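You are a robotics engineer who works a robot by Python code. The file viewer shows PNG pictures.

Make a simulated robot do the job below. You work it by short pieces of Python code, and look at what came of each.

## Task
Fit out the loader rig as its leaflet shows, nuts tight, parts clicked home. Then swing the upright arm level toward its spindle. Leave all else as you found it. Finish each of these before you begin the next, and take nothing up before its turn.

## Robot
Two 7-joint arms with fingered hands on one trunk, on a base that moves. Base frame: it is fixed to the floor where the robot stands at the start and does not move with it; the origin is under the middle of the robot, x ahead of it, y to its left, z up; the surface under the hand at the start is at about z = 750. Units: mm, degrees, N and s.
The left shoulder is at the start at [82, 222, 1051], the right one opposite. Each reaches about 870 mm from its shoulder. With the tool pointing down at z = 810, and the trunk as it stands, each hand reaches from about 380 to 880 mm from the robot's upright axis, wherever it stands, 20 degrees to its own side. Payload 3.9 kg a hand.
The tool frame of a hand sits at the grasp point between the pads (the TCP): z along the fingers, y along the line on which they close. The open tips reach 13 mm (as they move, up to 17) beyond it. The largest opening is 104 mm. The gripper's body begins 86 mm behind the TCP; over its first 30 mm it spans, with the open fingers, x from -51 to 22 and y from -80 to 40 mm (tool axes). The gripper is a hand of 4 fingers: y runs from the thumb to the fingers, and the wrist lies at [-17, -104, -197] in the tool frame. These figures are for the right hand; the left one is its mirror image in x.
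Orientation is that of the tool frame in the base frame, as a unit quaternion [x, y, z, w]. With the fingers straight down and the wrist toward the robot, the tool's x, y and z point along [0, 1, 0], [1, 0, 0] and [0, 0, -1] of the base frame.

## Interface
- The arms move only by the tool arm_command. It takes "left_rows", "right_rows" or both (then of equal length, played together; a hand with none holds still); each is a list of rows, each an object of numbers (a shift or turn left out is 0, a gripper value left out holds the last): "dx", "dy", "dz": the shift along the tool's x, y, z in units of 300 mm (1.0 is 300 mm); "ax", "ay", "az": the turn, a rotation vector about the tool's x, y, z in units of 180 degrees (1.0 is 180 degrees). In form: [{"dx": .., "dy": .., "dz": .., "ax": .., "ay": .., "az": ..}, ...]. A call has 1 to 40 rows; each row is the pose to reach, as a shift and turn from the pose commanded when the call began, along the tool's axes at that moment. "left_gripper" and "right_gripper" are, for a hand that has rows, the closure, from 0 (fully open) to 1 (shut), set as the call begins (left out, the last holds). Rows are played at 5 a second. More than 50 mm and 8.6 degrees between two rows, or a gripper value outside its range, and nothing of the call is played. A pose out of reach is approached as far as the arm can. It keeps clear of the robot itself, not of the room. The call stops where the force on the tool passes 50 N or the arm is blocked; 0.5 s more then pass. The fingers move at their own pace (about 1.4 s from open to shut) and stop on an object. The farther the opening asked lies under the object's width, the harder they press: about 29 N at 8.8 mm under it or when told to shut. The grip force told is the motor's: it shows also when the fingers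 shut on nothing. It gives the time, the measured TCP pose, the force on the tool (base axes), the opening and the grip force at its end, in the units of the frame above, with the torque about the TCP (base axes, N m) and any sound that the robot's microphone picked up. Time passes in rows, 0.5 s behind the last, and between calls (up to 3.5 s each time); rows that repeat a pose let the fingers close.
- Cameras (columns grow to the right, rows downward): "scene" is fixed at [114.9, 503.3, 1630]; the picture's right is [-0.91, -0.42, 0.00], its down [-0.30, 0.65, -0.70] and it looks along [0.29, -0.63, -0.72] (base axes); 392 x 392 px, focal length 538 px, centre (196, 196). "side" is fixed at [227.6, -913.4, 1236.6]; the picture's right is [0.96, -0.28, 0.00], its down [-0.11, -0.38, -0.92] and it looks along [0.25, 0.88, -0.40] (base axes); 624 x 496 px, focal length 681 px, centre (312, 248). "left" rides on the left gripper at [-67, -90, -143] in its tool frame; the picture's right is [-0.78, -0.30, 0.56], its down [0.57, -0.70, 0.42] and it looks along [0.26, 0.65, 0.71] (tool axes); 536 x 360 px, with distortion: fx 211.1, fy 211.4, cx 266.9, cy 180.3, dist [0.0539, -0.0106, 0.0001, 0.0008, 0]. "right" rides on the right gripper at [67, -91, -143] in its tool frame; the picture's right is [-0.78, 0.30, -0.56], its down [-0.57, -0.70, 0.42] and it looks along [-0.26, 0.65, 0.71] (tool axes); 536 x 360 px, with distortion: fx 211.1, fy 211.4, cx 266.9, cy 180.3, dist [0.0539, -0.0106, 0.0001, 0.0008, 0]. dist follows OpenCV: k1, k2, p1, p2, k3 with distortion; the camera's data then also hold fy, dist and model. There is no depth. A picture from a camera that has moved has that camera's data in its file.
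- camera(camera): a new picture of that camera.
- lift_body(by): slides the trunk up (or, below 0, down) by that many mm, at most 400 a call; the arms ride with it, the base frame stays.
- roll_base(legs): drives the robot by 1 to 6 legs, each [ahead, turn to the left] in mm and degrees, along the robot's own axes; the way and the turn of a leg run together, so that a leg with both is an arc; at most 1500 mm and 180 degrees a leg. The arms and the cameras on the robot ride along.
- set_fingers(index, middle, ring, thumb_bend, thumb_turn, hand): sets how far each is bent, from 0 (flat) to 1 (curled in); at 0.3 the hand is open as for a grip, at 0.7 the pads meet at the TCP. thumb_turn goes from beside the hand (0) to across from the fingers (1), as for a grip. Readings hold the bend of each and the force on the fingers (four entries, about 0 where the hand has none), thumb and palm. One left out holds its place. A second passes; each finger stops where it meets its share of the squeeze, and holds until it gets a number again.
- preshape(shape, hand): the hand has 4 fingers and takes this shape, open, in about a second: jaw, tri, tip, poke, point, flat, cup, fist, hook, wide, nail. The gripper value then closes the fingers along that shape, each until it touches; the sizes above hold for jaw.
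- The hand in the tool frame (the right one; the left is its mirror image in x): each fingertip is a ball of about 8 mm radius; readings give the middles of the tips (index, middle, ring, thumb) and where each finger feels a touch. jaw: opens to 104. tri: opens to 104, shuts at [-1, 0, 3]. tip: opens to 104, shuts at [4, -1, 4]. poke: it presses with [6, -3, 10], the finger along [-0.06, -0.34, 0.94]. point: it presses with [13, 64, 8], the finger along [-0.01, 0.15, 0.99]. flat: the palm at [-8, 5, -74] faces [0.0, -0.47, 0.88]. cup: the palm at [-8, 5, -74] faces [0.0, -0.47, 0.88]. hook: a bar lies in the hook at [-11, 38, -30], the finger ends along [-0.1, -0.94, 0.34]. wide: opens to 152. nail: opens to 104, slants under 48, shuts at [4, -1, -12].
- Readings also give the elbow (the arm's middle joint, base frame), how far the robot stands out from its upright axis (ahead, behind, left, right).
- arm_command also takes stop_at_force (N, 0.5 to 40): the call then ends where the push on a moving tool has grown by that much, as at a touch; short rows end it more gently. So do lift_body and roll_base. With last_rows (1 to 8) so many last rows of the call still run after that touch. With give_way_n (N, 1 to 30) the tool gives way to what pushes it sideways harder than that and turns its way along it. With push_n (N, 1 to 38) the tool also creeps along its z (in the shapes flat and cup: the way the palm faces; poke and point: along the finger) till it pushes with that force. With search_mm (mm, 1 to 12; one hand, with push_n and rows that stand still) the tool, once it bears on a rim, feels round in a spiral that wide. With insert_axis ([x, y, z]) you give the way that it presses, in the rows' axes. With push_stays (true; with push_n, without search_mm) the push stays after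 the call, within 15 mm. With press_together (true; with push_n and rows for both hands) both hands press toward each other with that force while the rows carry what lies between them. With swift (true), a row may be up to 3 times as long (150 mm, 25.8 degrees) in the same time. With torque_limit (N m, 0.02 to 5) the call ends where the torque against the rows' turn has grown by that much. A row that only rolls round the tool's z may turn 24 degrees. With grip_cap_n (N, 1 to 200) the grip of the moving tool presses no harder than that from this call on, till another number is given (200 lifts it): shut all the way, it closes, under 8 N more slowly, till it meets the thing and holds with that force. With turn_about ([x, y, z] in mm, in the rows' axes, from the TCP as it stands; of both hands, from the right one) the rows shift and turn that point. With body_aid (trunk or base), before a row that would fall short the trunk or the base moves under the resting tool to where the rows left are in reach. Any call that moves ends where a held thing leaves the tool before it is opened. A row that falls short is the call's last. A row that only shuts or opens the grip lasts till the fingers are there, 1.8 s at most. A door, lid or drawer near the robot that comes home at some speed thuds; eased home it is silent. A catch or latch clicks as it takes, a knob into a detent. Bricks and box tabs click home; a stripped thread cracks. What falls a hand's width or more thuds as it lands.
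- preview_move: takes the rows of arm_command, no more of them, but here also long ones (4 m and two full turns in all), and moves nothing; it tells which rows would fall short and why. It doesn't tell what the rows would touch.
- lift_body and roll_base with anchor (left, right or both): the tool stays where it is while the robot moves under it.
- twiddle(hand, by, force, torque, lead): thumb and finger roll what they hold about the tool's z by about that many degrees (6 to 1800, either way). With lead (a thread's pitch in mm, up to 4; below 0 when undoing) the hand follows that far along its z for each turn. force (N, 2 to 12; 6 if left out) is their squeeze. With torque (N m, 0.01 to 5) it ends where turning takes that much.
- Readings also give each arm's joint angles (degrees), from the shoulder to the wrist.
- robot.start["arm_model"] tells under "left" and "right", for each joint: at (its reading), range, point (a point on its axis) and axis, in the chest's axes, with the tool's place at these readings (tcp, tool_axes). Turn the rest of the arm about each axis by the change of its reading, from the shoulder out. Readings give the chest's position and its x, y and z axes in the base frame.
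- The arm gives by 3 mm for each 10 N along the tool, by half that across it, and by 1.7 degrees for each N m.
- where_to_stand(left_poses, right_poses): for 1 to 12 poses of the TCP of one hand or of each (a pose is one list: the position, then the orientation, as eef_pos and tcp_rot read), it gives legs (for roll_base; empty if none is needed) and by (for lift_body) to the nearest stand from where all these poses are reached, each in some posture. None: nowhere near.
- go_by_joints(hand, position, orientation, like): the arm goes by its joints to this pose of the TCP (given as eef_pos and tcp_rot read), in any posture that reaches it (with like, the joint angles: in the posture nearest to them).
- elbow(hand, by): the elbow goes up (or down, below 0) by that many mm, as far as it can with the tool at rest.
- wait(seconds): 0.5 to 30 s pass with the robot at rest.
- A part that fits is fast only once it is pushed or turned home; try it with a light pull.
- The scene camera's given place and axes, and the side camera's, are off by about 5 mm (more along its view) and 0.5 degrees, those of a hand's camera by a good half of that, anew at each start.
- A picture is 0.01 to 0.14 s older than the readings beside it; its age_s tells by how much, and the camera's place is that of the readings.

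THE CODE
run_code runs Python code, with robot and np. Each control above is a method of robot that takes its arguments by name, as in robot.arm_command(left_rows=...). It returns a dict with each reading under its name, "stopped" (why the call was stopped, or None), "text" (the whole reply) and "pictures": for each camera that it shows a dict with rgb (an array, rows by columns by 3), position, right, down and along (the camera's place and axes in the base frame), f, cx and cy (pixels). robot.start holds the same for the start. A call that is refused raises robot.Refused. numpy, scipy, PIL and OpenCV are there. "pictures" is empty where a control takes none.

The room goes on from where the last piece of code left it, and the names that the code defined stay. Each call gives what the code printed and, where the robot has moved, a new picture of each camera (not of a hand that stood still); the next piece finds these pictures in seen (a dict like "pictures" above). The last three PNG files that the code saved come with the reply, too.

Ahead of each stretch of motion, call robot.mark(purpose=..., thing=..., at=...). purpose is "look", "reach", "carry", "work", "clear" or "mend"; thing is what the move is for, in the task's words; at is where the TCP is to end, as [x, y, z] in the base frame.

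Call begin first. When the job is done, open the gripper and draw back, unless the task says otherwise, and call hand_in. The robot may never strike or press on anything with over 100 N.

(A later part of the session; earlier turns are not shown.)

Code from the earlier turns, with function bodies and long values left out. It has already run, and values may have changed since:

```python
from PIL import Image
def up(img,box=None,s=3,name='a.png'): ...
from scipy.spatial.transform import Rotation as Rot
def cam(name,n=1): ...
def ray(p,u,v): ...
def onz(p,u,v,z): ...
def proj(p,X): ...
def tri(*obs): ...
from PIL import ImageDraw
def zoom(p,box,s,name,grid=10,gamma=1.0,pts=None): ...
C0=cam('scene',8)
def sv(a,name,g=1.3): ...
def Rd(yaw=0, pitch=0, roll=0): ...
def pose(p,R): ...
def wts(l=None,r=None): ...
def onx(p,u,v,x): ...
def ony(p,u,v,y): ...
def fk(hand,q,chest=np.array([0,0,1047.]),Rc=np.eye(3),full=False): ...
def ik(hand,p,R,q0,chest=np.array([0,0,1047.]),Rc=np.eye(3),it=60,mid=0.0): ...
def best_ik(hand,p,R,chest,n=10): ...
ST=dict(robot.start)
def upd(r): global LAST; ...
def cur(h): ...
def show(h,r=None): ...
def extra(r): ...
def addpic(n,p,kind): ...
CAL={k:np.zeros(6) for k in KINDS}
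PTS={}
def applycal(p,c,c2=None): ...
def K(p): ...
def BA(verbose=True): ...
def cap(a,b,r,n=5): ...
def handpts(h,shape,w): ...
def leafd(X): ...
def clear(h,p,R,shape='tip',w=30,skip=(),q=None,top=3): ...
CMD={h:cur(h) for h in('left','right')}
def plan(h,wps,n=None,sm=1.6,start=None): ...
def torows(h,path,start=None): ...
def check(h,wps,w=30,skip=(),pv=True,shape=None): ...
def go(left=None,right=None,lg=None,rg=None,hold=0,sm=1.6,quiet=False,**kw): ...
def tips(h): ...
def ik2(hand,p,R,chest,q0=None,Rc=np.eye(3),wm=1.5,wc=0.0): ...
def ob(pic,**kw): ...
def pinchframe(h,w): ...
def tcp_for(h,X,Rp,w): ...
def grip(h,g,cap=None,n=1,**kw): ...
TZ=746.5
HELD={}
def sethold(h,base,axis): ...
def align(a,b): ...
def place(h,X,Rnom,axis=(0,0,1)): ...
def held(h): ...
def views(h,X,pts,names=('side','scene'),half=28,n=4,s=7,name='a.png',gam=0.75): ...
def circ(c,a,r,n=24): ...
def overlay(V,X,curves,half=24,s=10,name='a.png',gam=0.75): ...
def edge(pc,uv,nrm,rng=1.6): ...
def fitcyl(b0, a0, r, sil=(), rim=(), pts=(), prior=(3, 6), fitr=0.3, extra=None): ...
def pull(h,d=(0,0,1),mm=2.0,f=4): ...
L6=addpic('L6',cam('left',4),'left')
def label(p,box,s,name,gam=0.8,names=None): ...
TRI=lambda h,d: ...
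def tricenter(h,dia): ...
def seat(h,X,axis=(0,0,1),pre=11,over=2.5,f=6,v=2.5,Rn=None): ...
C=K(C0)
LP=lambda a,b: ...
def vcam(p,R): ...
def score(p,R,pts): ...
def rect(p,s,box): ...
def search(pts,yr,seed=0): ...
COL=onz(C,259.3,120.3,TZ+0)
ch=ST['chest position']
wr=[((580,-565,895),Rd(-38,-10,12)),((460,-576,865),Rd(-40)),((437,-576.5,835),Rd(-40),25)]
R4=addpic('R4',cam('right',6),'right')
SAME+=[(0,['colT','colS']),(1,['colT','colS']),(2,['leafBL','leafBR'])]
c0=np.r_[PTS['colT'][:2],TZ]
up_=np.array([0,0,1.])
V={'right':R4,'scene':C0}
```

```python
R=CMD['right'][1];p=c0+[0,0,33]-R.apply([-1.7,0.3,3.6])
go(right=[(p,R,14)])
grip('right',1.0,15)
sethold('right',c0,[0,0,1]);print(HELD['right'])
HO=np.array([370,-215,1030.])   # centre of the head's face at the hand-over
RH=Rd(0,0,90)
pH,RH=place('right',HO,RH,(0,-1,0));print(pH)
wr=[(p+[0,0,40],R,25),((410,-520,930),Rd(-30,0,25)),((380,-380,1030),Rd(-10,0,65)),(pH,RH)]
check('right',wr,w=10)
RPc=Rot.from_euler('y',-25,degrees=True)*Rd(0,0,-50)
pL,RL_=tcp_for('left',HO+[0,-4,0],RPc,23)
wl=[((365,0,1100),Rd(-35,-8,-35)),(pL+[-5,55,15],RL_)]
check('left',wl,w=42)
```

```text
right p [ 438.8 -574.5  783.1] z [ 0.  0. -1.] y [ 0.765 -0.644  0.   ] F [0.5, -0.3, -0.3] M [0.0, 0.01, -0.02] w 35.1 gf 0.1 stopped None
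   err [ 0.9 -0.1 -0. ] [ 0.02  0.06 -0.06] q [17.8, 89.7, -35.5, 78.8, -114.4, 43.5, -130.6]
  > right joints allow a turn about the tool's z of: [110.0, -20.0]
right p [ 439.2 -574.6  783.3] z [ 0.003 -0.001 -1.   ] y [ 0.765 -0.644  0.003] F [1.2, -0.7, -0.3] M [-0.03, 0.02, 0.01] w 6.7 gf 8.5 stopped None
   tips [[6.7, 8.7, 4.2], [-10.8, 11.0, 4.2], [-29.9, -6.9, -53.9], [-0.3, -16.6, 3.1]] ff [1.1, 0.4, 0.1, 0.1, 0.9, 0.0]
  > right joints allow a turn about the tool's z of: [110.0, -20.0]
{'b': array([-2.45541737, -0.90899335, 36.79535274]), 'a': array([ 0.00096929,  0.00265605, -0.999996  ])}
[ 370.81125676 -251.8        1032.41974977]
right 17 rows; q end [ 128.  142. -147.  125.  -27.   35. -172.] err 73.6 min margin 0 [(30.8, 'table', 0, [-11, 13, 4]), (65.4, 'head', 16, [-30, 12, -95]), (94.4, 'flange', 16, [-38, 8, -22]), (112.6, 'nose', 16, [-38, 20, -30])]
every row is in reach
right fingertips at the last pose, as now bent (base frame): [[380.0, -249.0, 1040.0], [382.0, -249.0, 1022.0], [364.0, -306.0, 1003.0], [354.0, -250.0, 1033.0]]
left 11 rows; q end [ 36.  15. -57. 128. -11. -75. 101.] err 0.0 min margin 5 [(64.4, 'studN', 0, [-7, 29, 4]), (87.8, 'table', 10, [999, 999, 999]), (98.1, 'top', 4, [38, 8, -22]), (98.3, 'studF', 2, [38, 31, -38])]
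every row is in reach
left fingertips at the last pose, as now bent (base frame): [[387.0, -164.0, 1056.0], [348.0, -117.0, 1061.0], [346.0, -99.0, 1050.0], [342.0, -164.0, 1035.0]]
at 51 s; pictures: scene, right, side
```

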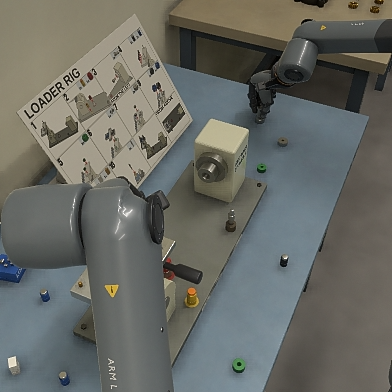

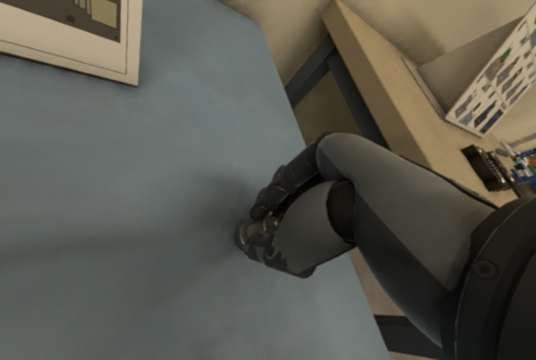

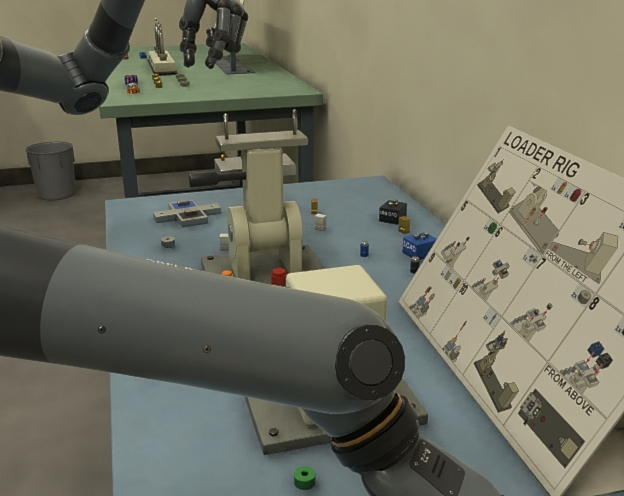

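```python
r=upd(robot.wait(seconds=0.5));show('right');print(ST['right_fingertips'],ST['right_finger forces'],ST['right_bend'])
V={'right':dict(cam('right',4),kind='right'),'scene':dict(cam('scene',4),kind='scene')}
overlay(V,c0+[0,0,22],[circ(c0,up_,13),circ(c0+12*up_,up_,13),circ(c0+43*up_,up_,8)],half=20,s=16)
```

```text
right p [ 439.1 -574.5  783.2] z [ 0.  0. -1.] y [ 0.765 -0.644  0.   ] F [0.7, 0.0, 0.6] M [0.03, -0.02, 0.0] w 6.9 gf 10.1 stopped None
[[8.4, 9.0, 4.2], [-11.2, 10.0, 4.7], [-30.4, -7.3, -58.1], [0.5, -14.5, 2.8]] [4.5, 5.9, 0.1, 0.0, 9.7, 0.0] [0.69, 0.68, 0.97, 0.66, 1.0]
at 51 s; pictures: scene, side, a.png
```

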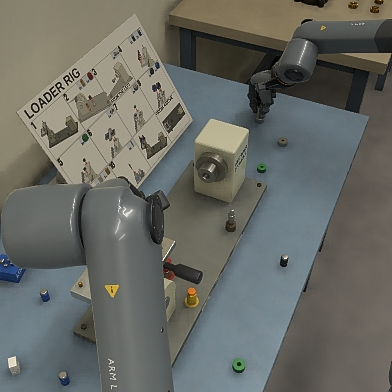

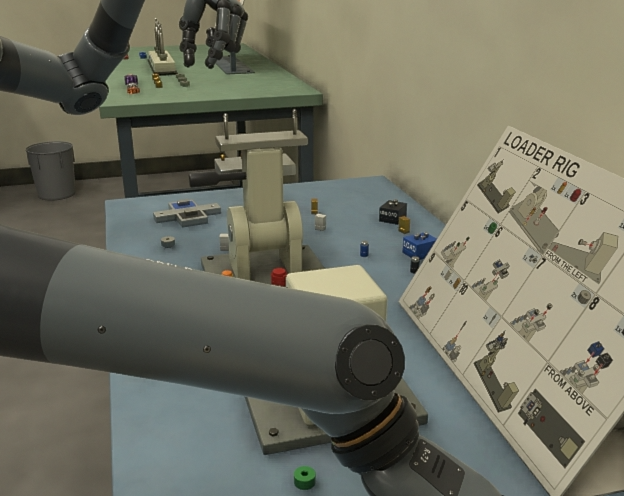

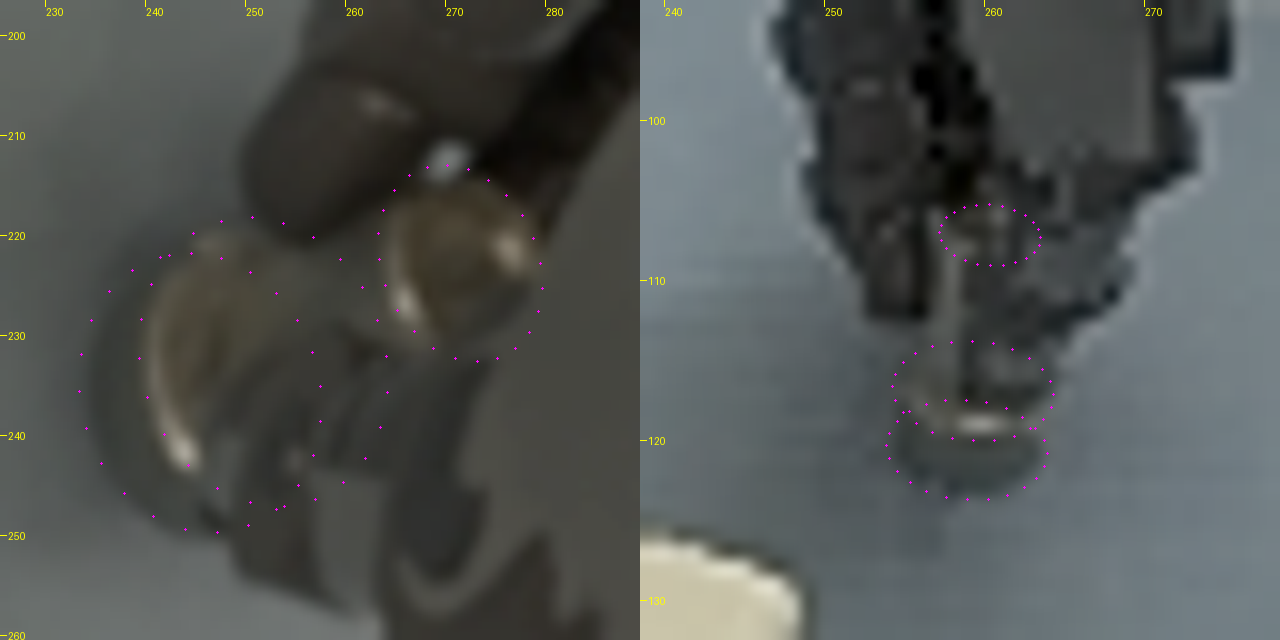

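```python
def pv2(left=None,right=None):
    W={h:w for h,w in(('left',left),('right',right)) if w is not None};N=max(len(plan(h,w)) for h,w in W.items())
    t=robot.preview_move(**{h+'_rows':torows(h,plan(h,w,N))[:40] for h,w in W.items()})['text'];print('\n'.join(l for l in t.split('\n') if 'fingertips' not in l));return 'every row is in reach' in t
sethold('right',c0,[0,0,1])
pH,RH=place('right',HO,Rd(0,0,90),(0,-1,0))
p,R=CMD['right'];wr=[(p+[0,0,40],R,25),((410,-520,930),Rd(-30,0,25)),((380,-380,1030),Rd(-10,0,65)),(pH,RH)]
if pv2(wl,wr):
    robot.mark(purpose='carry',thing='collet, passed to the left hand so that its shank leads',at=[float(x) for x in pH])
    go(left=wl,right=wr,lg=0.56,hold=1);print(ST['right_fingertips'],ST['right_finger forces'],ST['left_fingertips'],ST['left_elbow'],ST['right_elbow'])
    b,a=held('right');V={n:dict(cam(n,4),kind=n) for n in('side','scene','left','right')}
    overlay(V,b+a*15,[circ(b,a,12.7),circ(b+12*a,a,12.7),circ(b+43*a,a,8)],half=26,s=8)
```

```text
every row is in reach
left p [ 364.4 -158.1 1044. ] z [ 0.309 -0.763 -0.568] y [0.94  0.156 0.302] F [-0.3, -0.2, -0.4] M [-0.02, -0.03, -0.01] w 45.3 gf 0.0 stopped None
   err [-1.   0.4 -0.2] [ 0.21 -0.16  0.16] q [37.2, 16.6, -57.5, 128.6, -11.2, -75.2, 102.8]
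right p [ 369.3 -253.3 1032.1] z [0.002 1.    0.004] y [ 1.    -0.002  0.002] F [0.0, 0.1, -1.2] M [0.0, 0.02, 0.01] w 6.8 gf 15.0 stopped None
   err [-1.4 -1.6 -0.3] [ 0.23 -0.11 -0.11] q [-5.6, 27.7, 23.3, 106.6, -68.7, 68.4, -158.2]
  > left joints allow a turn about the tool's z of: [360.0, -50.0]
  > right joints allow a turn about the tool's z of: [160.0, -10.0]
[[6.5, 7.6, 3.1], [-11.2, 10.0, 4.7], [-30.2, -5.4, -63.5], [0.0, -12.8, 3.0]] [6.4, 8.9, 0.0, 0.0, 13.2, 0.0] [[-9.6, 30.2, 5.1], [11.3, -5.2, -46.2], [29.9, -7.0, -54.5], [0.3, -32.5, 3.0]] [169.7, 261.1, 903.1] [-33.9, -367.0, 863.8]
at 56 s; pictures: scene, right, left, side, a.png
```

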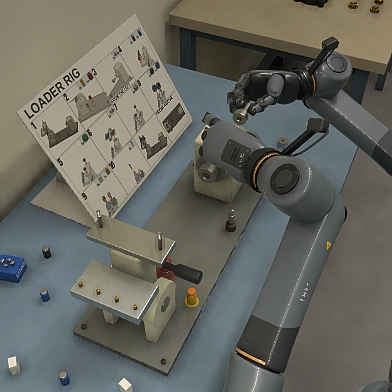

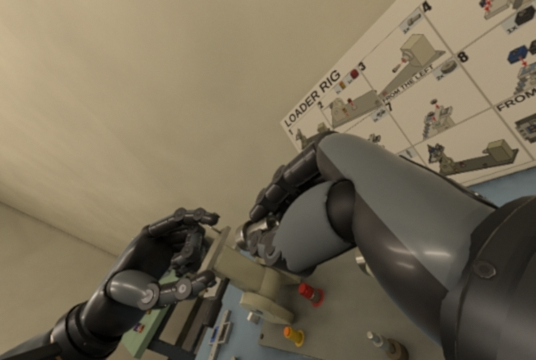

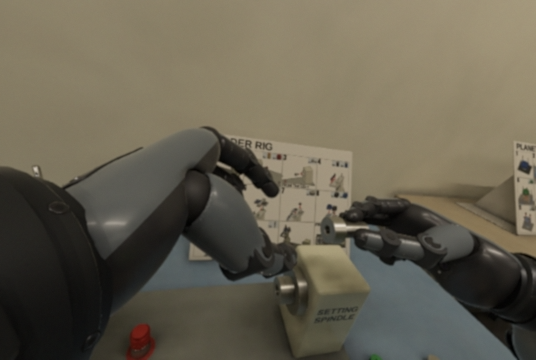

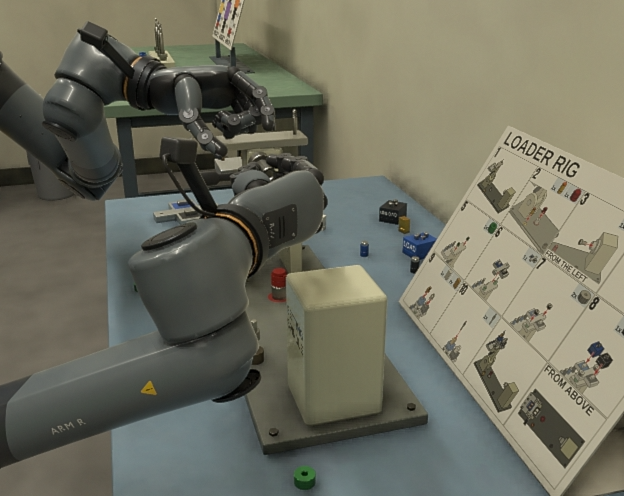

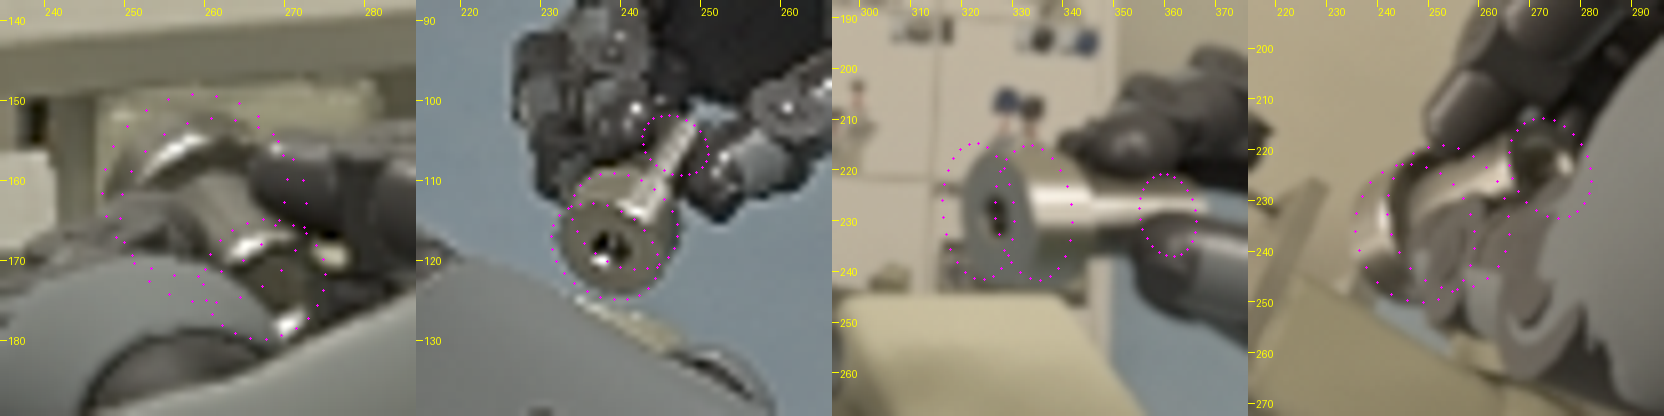

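```python
L7=addpic('L7',V['left'],'left');R5=addpic('R5',V['right'],'right')
def side_by(ims,name):
    W=sum(i.width for i in ims);im=Image.new('RGB',(W,max(i.height for i in ims)));x=0
    for i in ims:im.paste(i,(x,0));x+=i.width
    im.save(name)
side_by([zoom(L7,(310,205,380,255),12,None,5,0.8),zoom(V['scene'],(226,96,256,130),17.6,None,5,0.8)],'a.png')
label(L7,(120,235,400,360),5.5,'b.png')
sv(rect(R5,3.5,(0,0,420,300)),'c.png',1.35)
```

```text
at 56 s; pictures: a.png, b.png, c.png
```

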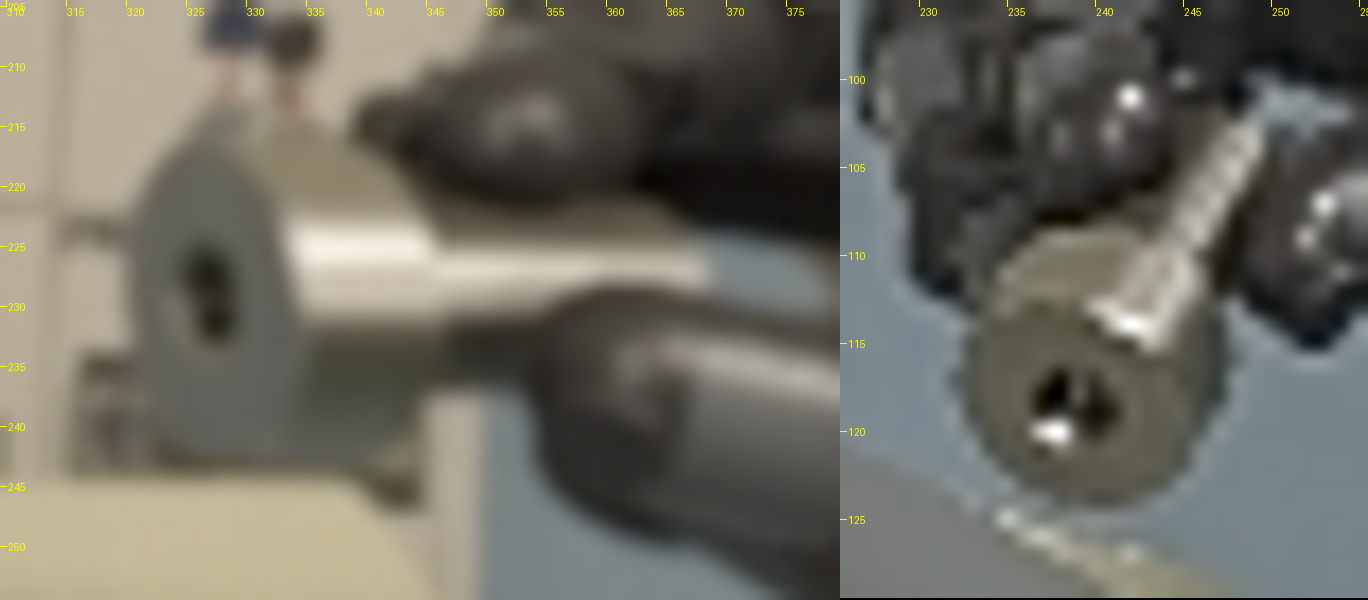

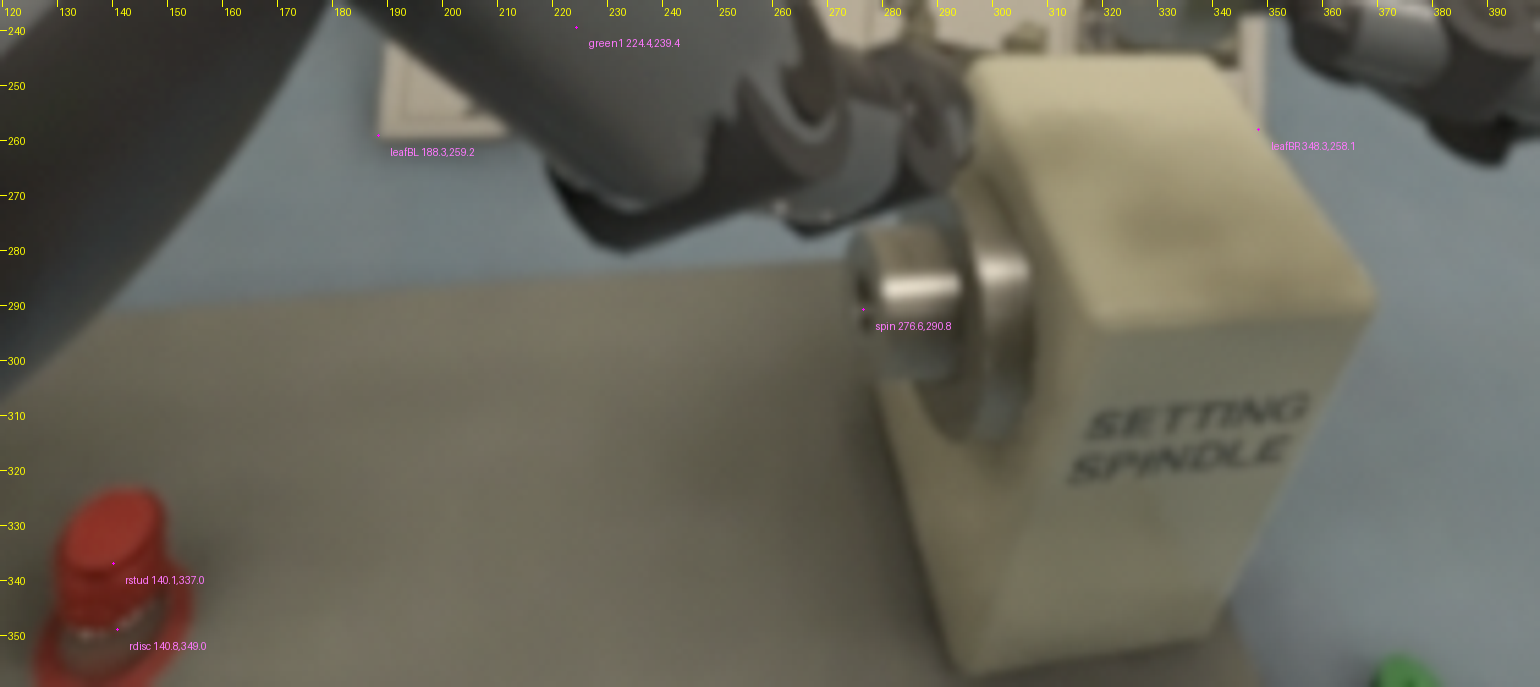

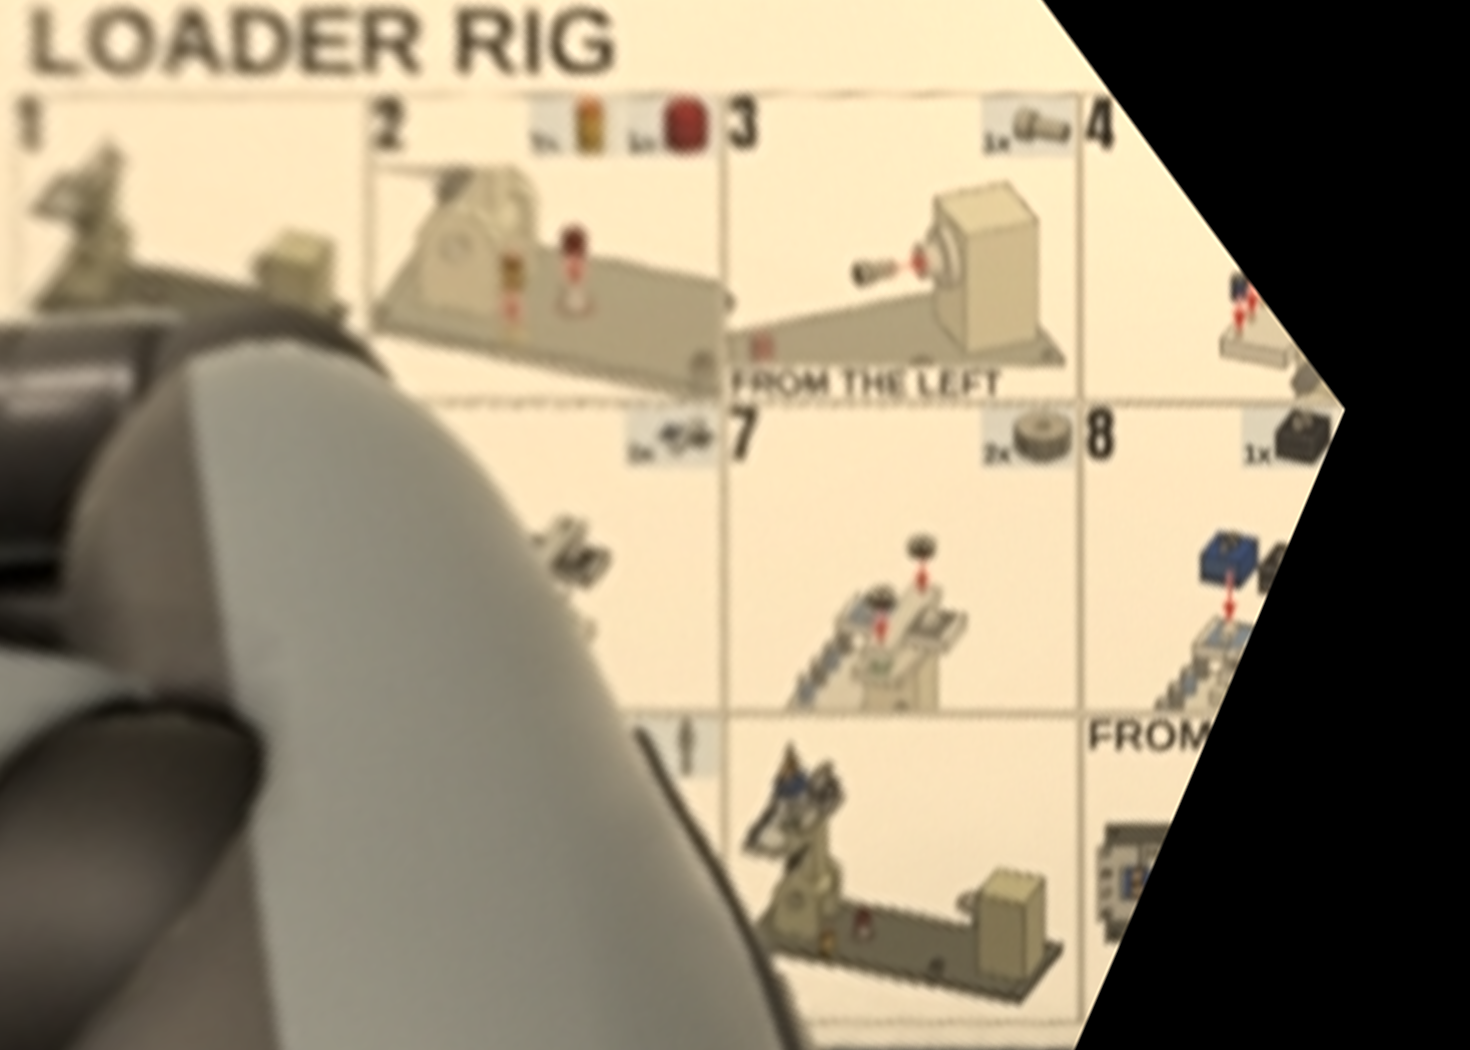

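```python
ob('L7',spin=(277,289.7),leafBL=(188.5,259.5),redT=(139.7,330.7));ob('S',redT=(279,270.6));
s=BA(False);print(PTS['spin'],PTS['redT'],CAL['left'].round(2))
vl,vc=V['left'],V['scene']
b0,a0=held('right')
sil=[(vl,edge(vl,(350,237.2),(0,1),1)),(vl,edge(vl,(337,216.3),(0,1),1))]
rim=[(vl,edge(vl,(320.3,229),(1,0),1),0,12.5),(vl,edge(vl,(334,229),(1,0),1),0,12.5),(vl,edge(vl,(345.5,229),(1,0),1),12,12.5),(vc,edge(vc,(239,124.3),(0,1),1),0,12.5),(vc,edge(vc,(232.5,117),(1,0),1),0,12.5),(vc,edge(vc,(247.3,116),(1,0),1),12,12.5),(vc,edge(vc,(239,108.3),(0,1),1),12,12.5),(vl,edge(vl,(368.5,227),(1,0),1),43,7.6)]
b,a=fitcyl(b0,a0,12.5,sil[1:],rim,[(vl,(326.8,229.2),0),(vc,(238.8,118.2),0),(V['right'],(272,223.3),43),(V['side'],(268.3,172.7),43)],prior=(4,4));print(b0,a0)
overlay(V,b+a*15,[circ(b,a,12.5),circ(b+12*a,a,12.5),circ(b+43*a,a,7.8)],half=22,s=9)
```

```text
[ 430.1848253  -221.15943043  862.60466461] [430.98063287 -32.56996762 804.68567981] [-0.45  2.01 -3.71  0.08 -0.06  0.34]
base [ 367.4 -218.5 1031.3] axis [ 0.018 -1.    -0.018] r 12.7 sd [0.5 0.4 0.5 0.8 0.8 0.2] res [ 1.3  1.8  0.5 -3.5 -1.5 -0.8  2.3  0.2  1.1 -1.  -2.8  0.9  0.   5.4 -1.6 -2.  -0.7]
[ 368.70777606 -216.5893012  1029.81372361] [-0.00199599 -0.99999    -0.00400198]
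at 56 s; pictures: a.png
```

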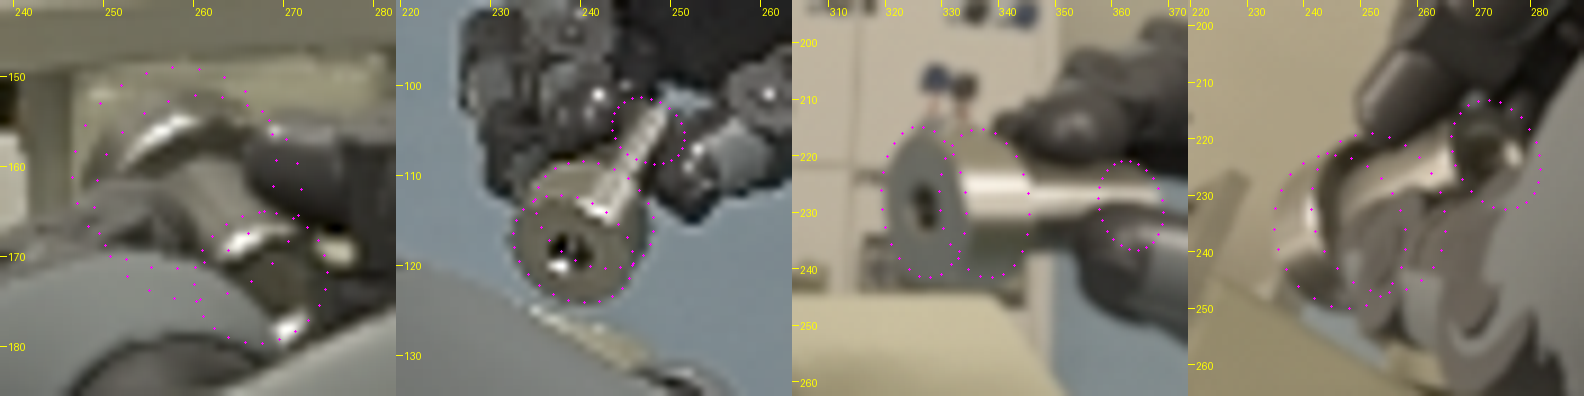

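```python
sethold('right',b,a);colb,cola=b.copy(),a.copy()
RPc2=align((0,-1,0),a)*RPc
pL,RL_=tcp_for('left',b+4.7*a,RPc2,23)
robot.mark(purpose='reach',thing='collet head (left hand)',at=[float(x) for x in pL])
go(left=[(pL+[-1,18,4],RL_,25),(pL,RL_,10)],hold=1)
t=tips('left');print(t[[0,3]].round(1),t[[0,3]].mean(0)-(b+4.7*a))
V={n:dict(cam(n,3),kind=n) for n in('scene','left')}
overlay(V,b+a*10,[circ(b,a,12.7),circ(b+12*a,a,12.7),t[[0,3]]],half=28,s=12)
```

```text
left p [ 367.7 -217.4 1029.5] z [ 0.317 -0.751 -0.579] y [0.94  0.166 0.299] F [0.0, -0.7, -0.2] M [0.0, -0.01, -0.03] w 45.3 gf 0.1 stopped None
   err [-0.1  0.3 -1. ] [-0.11  0.16 -0.09] q [48.1, 13.0, -64.7, 118.3, -11.5, -76.7, 113.7]
  > left joints allow a turn about the tool's z of: [360.0, -50.0]
[[ 396.5 -222.4 1042.9]
 [ 338.1 -224.9 1017.8]] [-0.17206671 -0.36441189 -0.85761373]
at 58 s; pictures: scene, left, side, a.png
```

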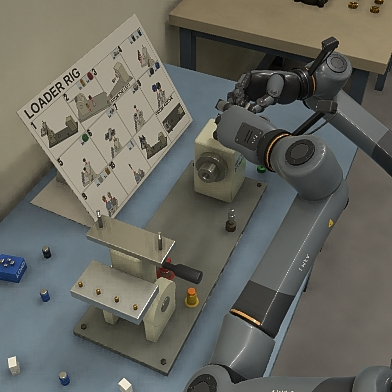

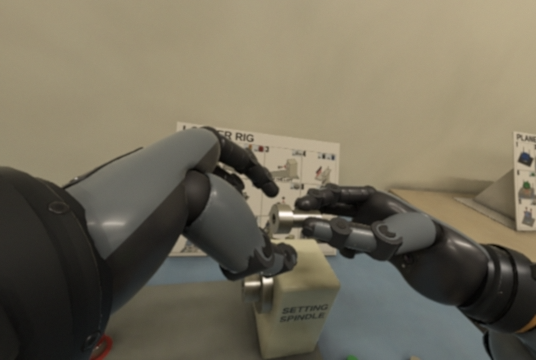

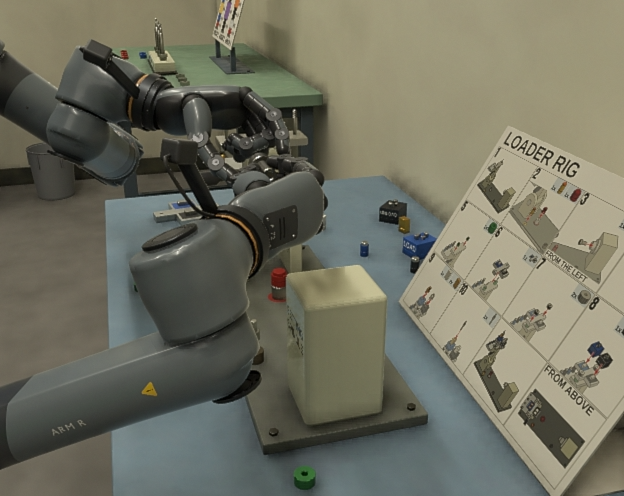

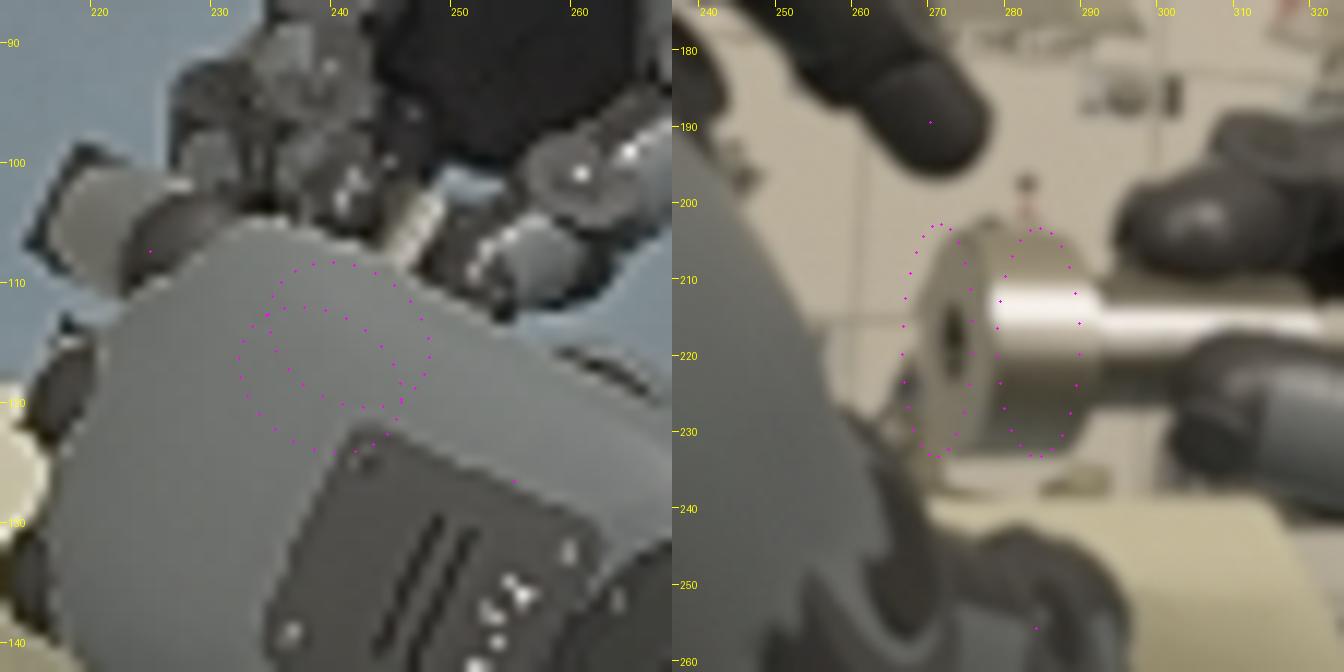

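```python
addpic('L8',V['left'],'left')
go(left=[(CMD['left'][0]+a*2+[0,0,0.4],None,3)],sm=0.5,quiet=True)
grip('left',1.0,18,n=2)
show('right')
V={n:dict(cam(n,3),kind=n) for n in('left',)}
t=tips('left');overlay(V,b+a*10,[circ(b,a,12.7),circ(b+12*a,a,12.7),t[[0,3]]],half=28,s=14)
```

```text
> left joints allow a turn about the tool's z of: [360.0, -40.0]
left p [ 367.2 -220.  1031.8] z [ 0.317 -0.752 -0.577] y [0.939 0.166 0.3  ] F [0.1, -1.9, 1.6] M [-0.01, -0.05, 0.07] w 21.5 gf 11.9 stopped None
   tips [[-7.8, 16.8, 3.7], [11.4, -3.8, -50.3], [30.1, -7.5, -57.9], [2.0, -15.9, 2.1]] ff [13.9, 0.1, 0.0, 0.0, 13.0, 0.0]
  > left joints allow a turn about the tool's z of: [360.0, -40.0]
right p [ 369.3 -253.  1031.6] z [ 0.002  1.    -0.002] y [ 1.    -0.002  0.   ] F [0.3, 1.6, -3.0] M [-0.07, 0.06, -0.06] w 6.8 gf 14.4 stopped None
at 61 s; pictures: scene, left, side, a.png
```

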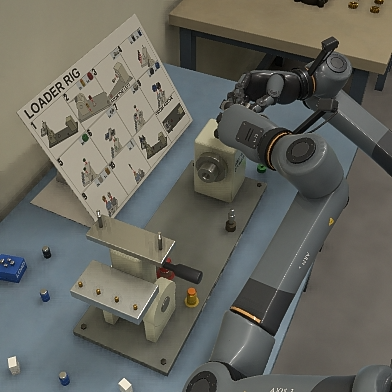

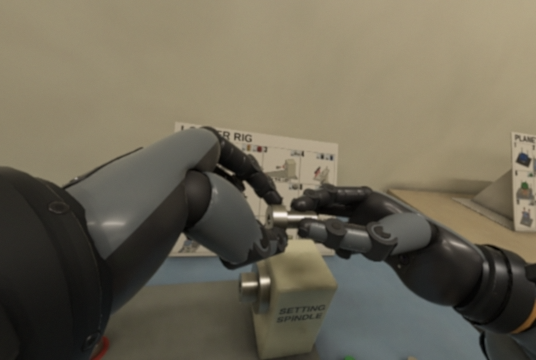

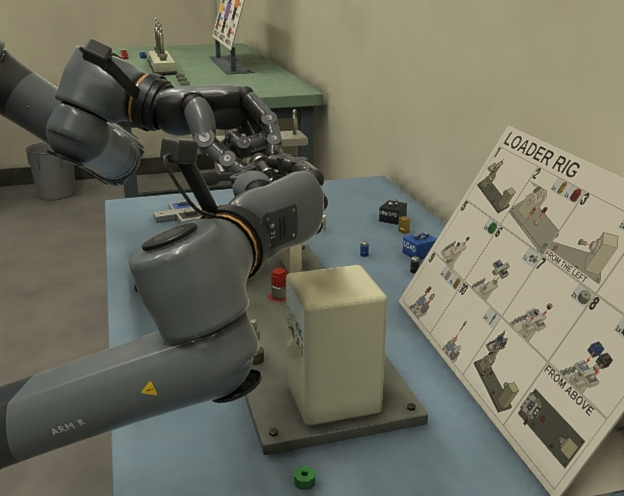

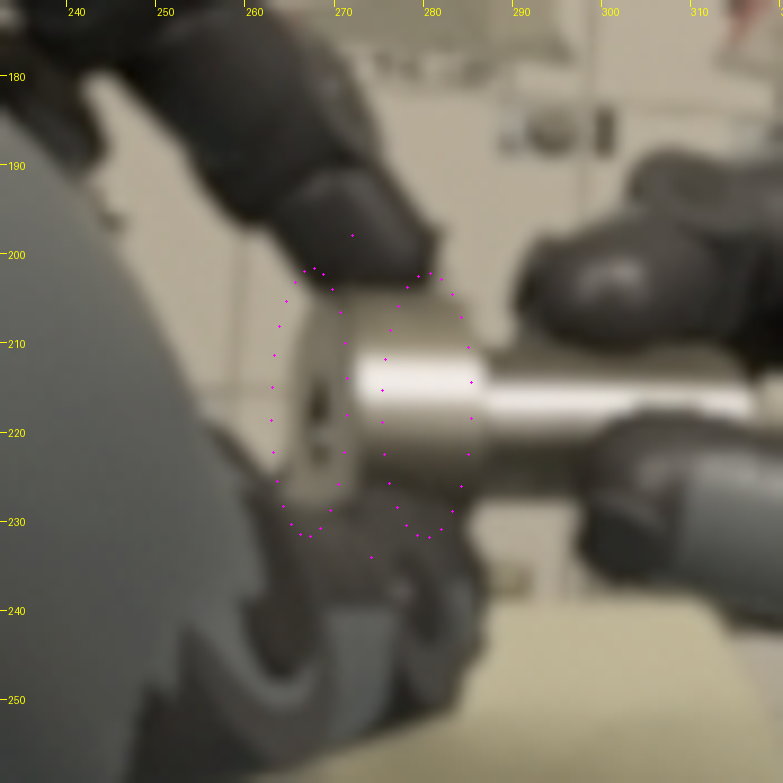

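```python
robot.mark(purpose='clear',thing='collet shank (right hand)',at=[375,-330,1050])
grip('right',0.72,n=2);show('left');print(ST['left_fingertips'],ST['left_finger forces'])
V={n:dict(cam(n,3),kind=n) for n in('left','right')}
t=tips('left');overlay(V,b+a*15,[circ(b,a,12.7),circ(b+12*a,a,12.7),circ(b+42*a,a,7.8),t[[0,3]]],half=28,s=12)
```

```text
right p [ 369.4 -253.3 1032.5] z [0.002 1.    0.   ] y [ 1.    -0.002  0.002] F [-0.6, -1.4, -0.9] M [0.01, -0.02, 0.02] w 28.4 gf 0.0 stopped stopped in row 1 (left hand): the held thing left the tool; the commanded pose is now the measured one
   tips [[8.8, 21.4, 4.0], [-11.3, 22.8, 3.6], [-30.0, -7.8, -54.1], [0.3, -23.2, 3.3]] ff [0.0, 0.1, 0.0, 0.0, 0.1, 0.0]
  > right joints allow a turn about the tool's z of: [160.0, -10.0]
  > heard: thud
  > stopped in row 1 (left hand): the held thing left the tool; the commanded pose is now the measured one
left p [ 366.5 -219.9 1030.3] z [ 0.317 -0.75  -0.581] y [0.94  0.166 0.299] F [-0.1, -0.4, 0.0] M [0.02, -0.03, -0.01] w 6.4 gf 0.2 stopped stopped in row 1 (left hand): the held thing left the tool; the commanded pose is now the measured one
[[-7.7, 10.6, 3.5], [10.9, -4.2, -45.3], [30.3, -7.3, -54.1], [0.2, -9.9, 2.6]] [0.0, 0.0, 0.0, 0.0, 0.0, 0.1]
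at 62 s; pictures: scene, right, left, side, a.png
```

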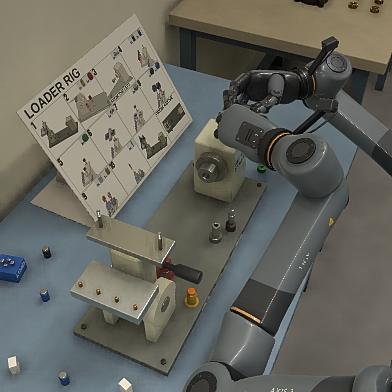

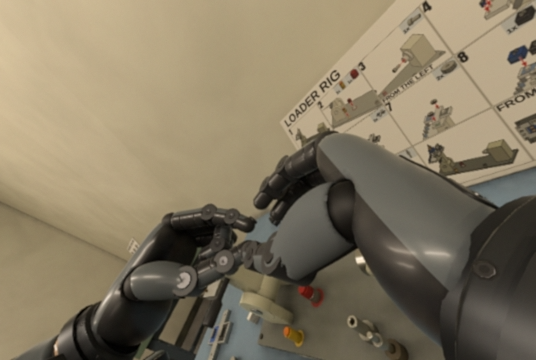

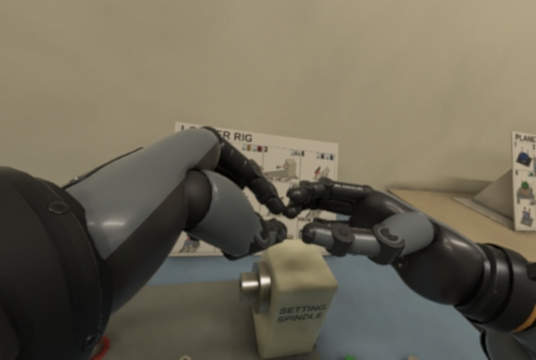

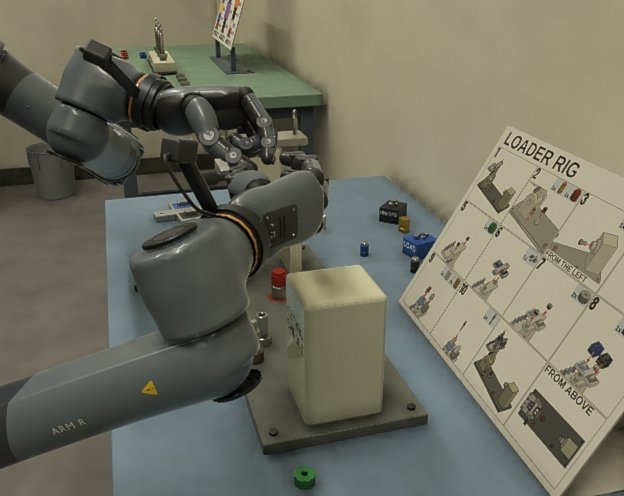

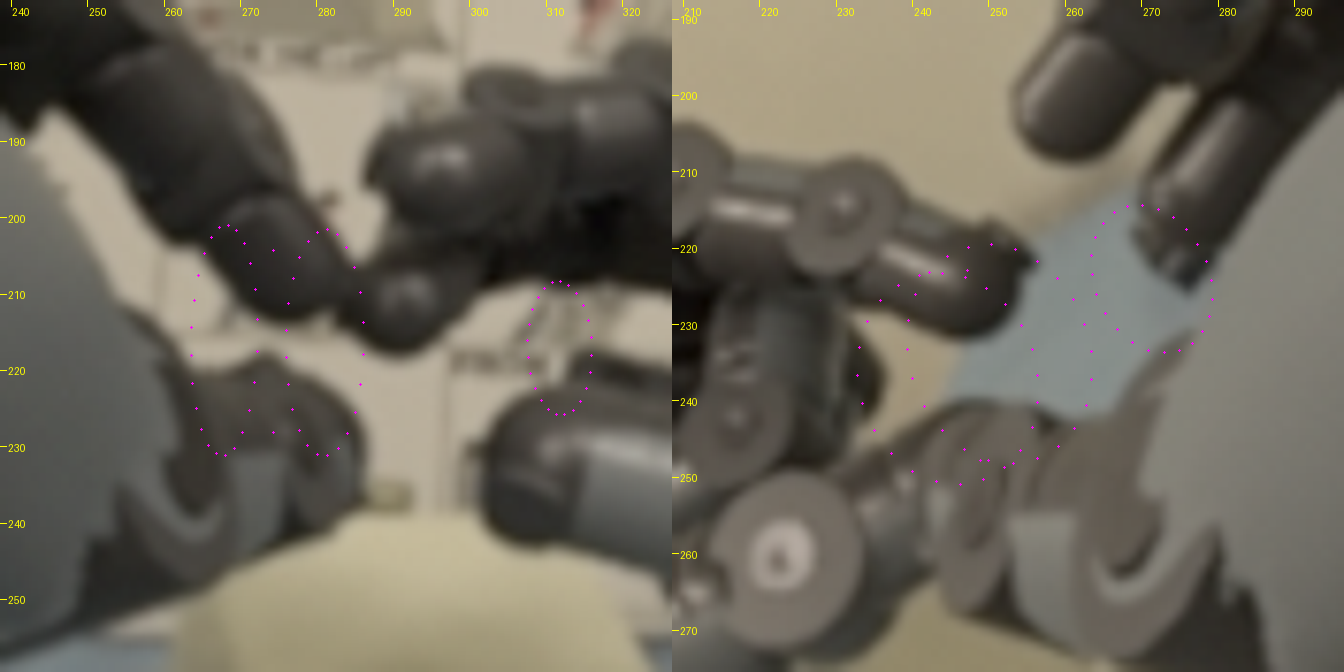

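```python
CMD={h:cur(h) for h in CMD}
V={n:dict(cam(n,6),kind=n) for n in('side','scene','right')}
side_by([zoom(V['side'],(240,300,285,370),10,None,10,0.7),zoom(V['scene'],(200,200,245,250),14,None,10,0.7),zoom(V['right'],(335,305,415,360),9,None,10,0.7)],'a.png')
k={n:K(V[n]) for n in V}
print(proj(k['side'],PTS['shaft']),proj(k['scene'],PTS['shaft']),proj(k['right'],PTS['shaft']))
# wrist size
for h in('left','right'):
    pts=fk(h,ST[h+'_joint angles'],np.array(ST['chest position']),np.array(ST['chest axes']).T,True)[2];p,R=cur(h);print(h,pts[5].round(),(p+R.apply([17 if h=='left' else -17,-104,-197])).round())
def drawhand(pc,hs,s,name,box=None):
    k=K(pc);box=box or (0,0,pc['rgb'].shape[1],pc['rgb'].shape[0]);im=zoom(pc,box,s,None,0,0.7);d=ImageDraw.Draw(im)
    for h in hs:
        p,R=cur(h);P_,r=handpts(h,ST[h+'_shape'],ST[h+'_gripper_width']);X=R.apply(P_)+p
        for x,rr in zip(X,r):
            u,v=proj(k,x);q=rr*k['f']/((x-k['position'])@k['along'])*s;u=(u-box[0])*s;v=(v-box[1])*s;d.ellipse([u-q,v-q,u+q,v+q],outline=(255,0,255))
    im.save(name)
drawhand(V['side'],['left','right'],3,'b.png',(0,0,350,420));drawhand(V['scene'],['left','right'],5,'c.png',(200,20,392,260))
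```

```text
[253.0605437  320.35573202] [231.48216063 209.87675753] [370.62733317 335.06332341]
left [ 209.  -78. 1101.] [ 208.  -79. 1101.]
right [ 266. -448. 1016.] [ 265. -450. 1015.]
at 62 s; pictures: a.png, b.png, c.png
```

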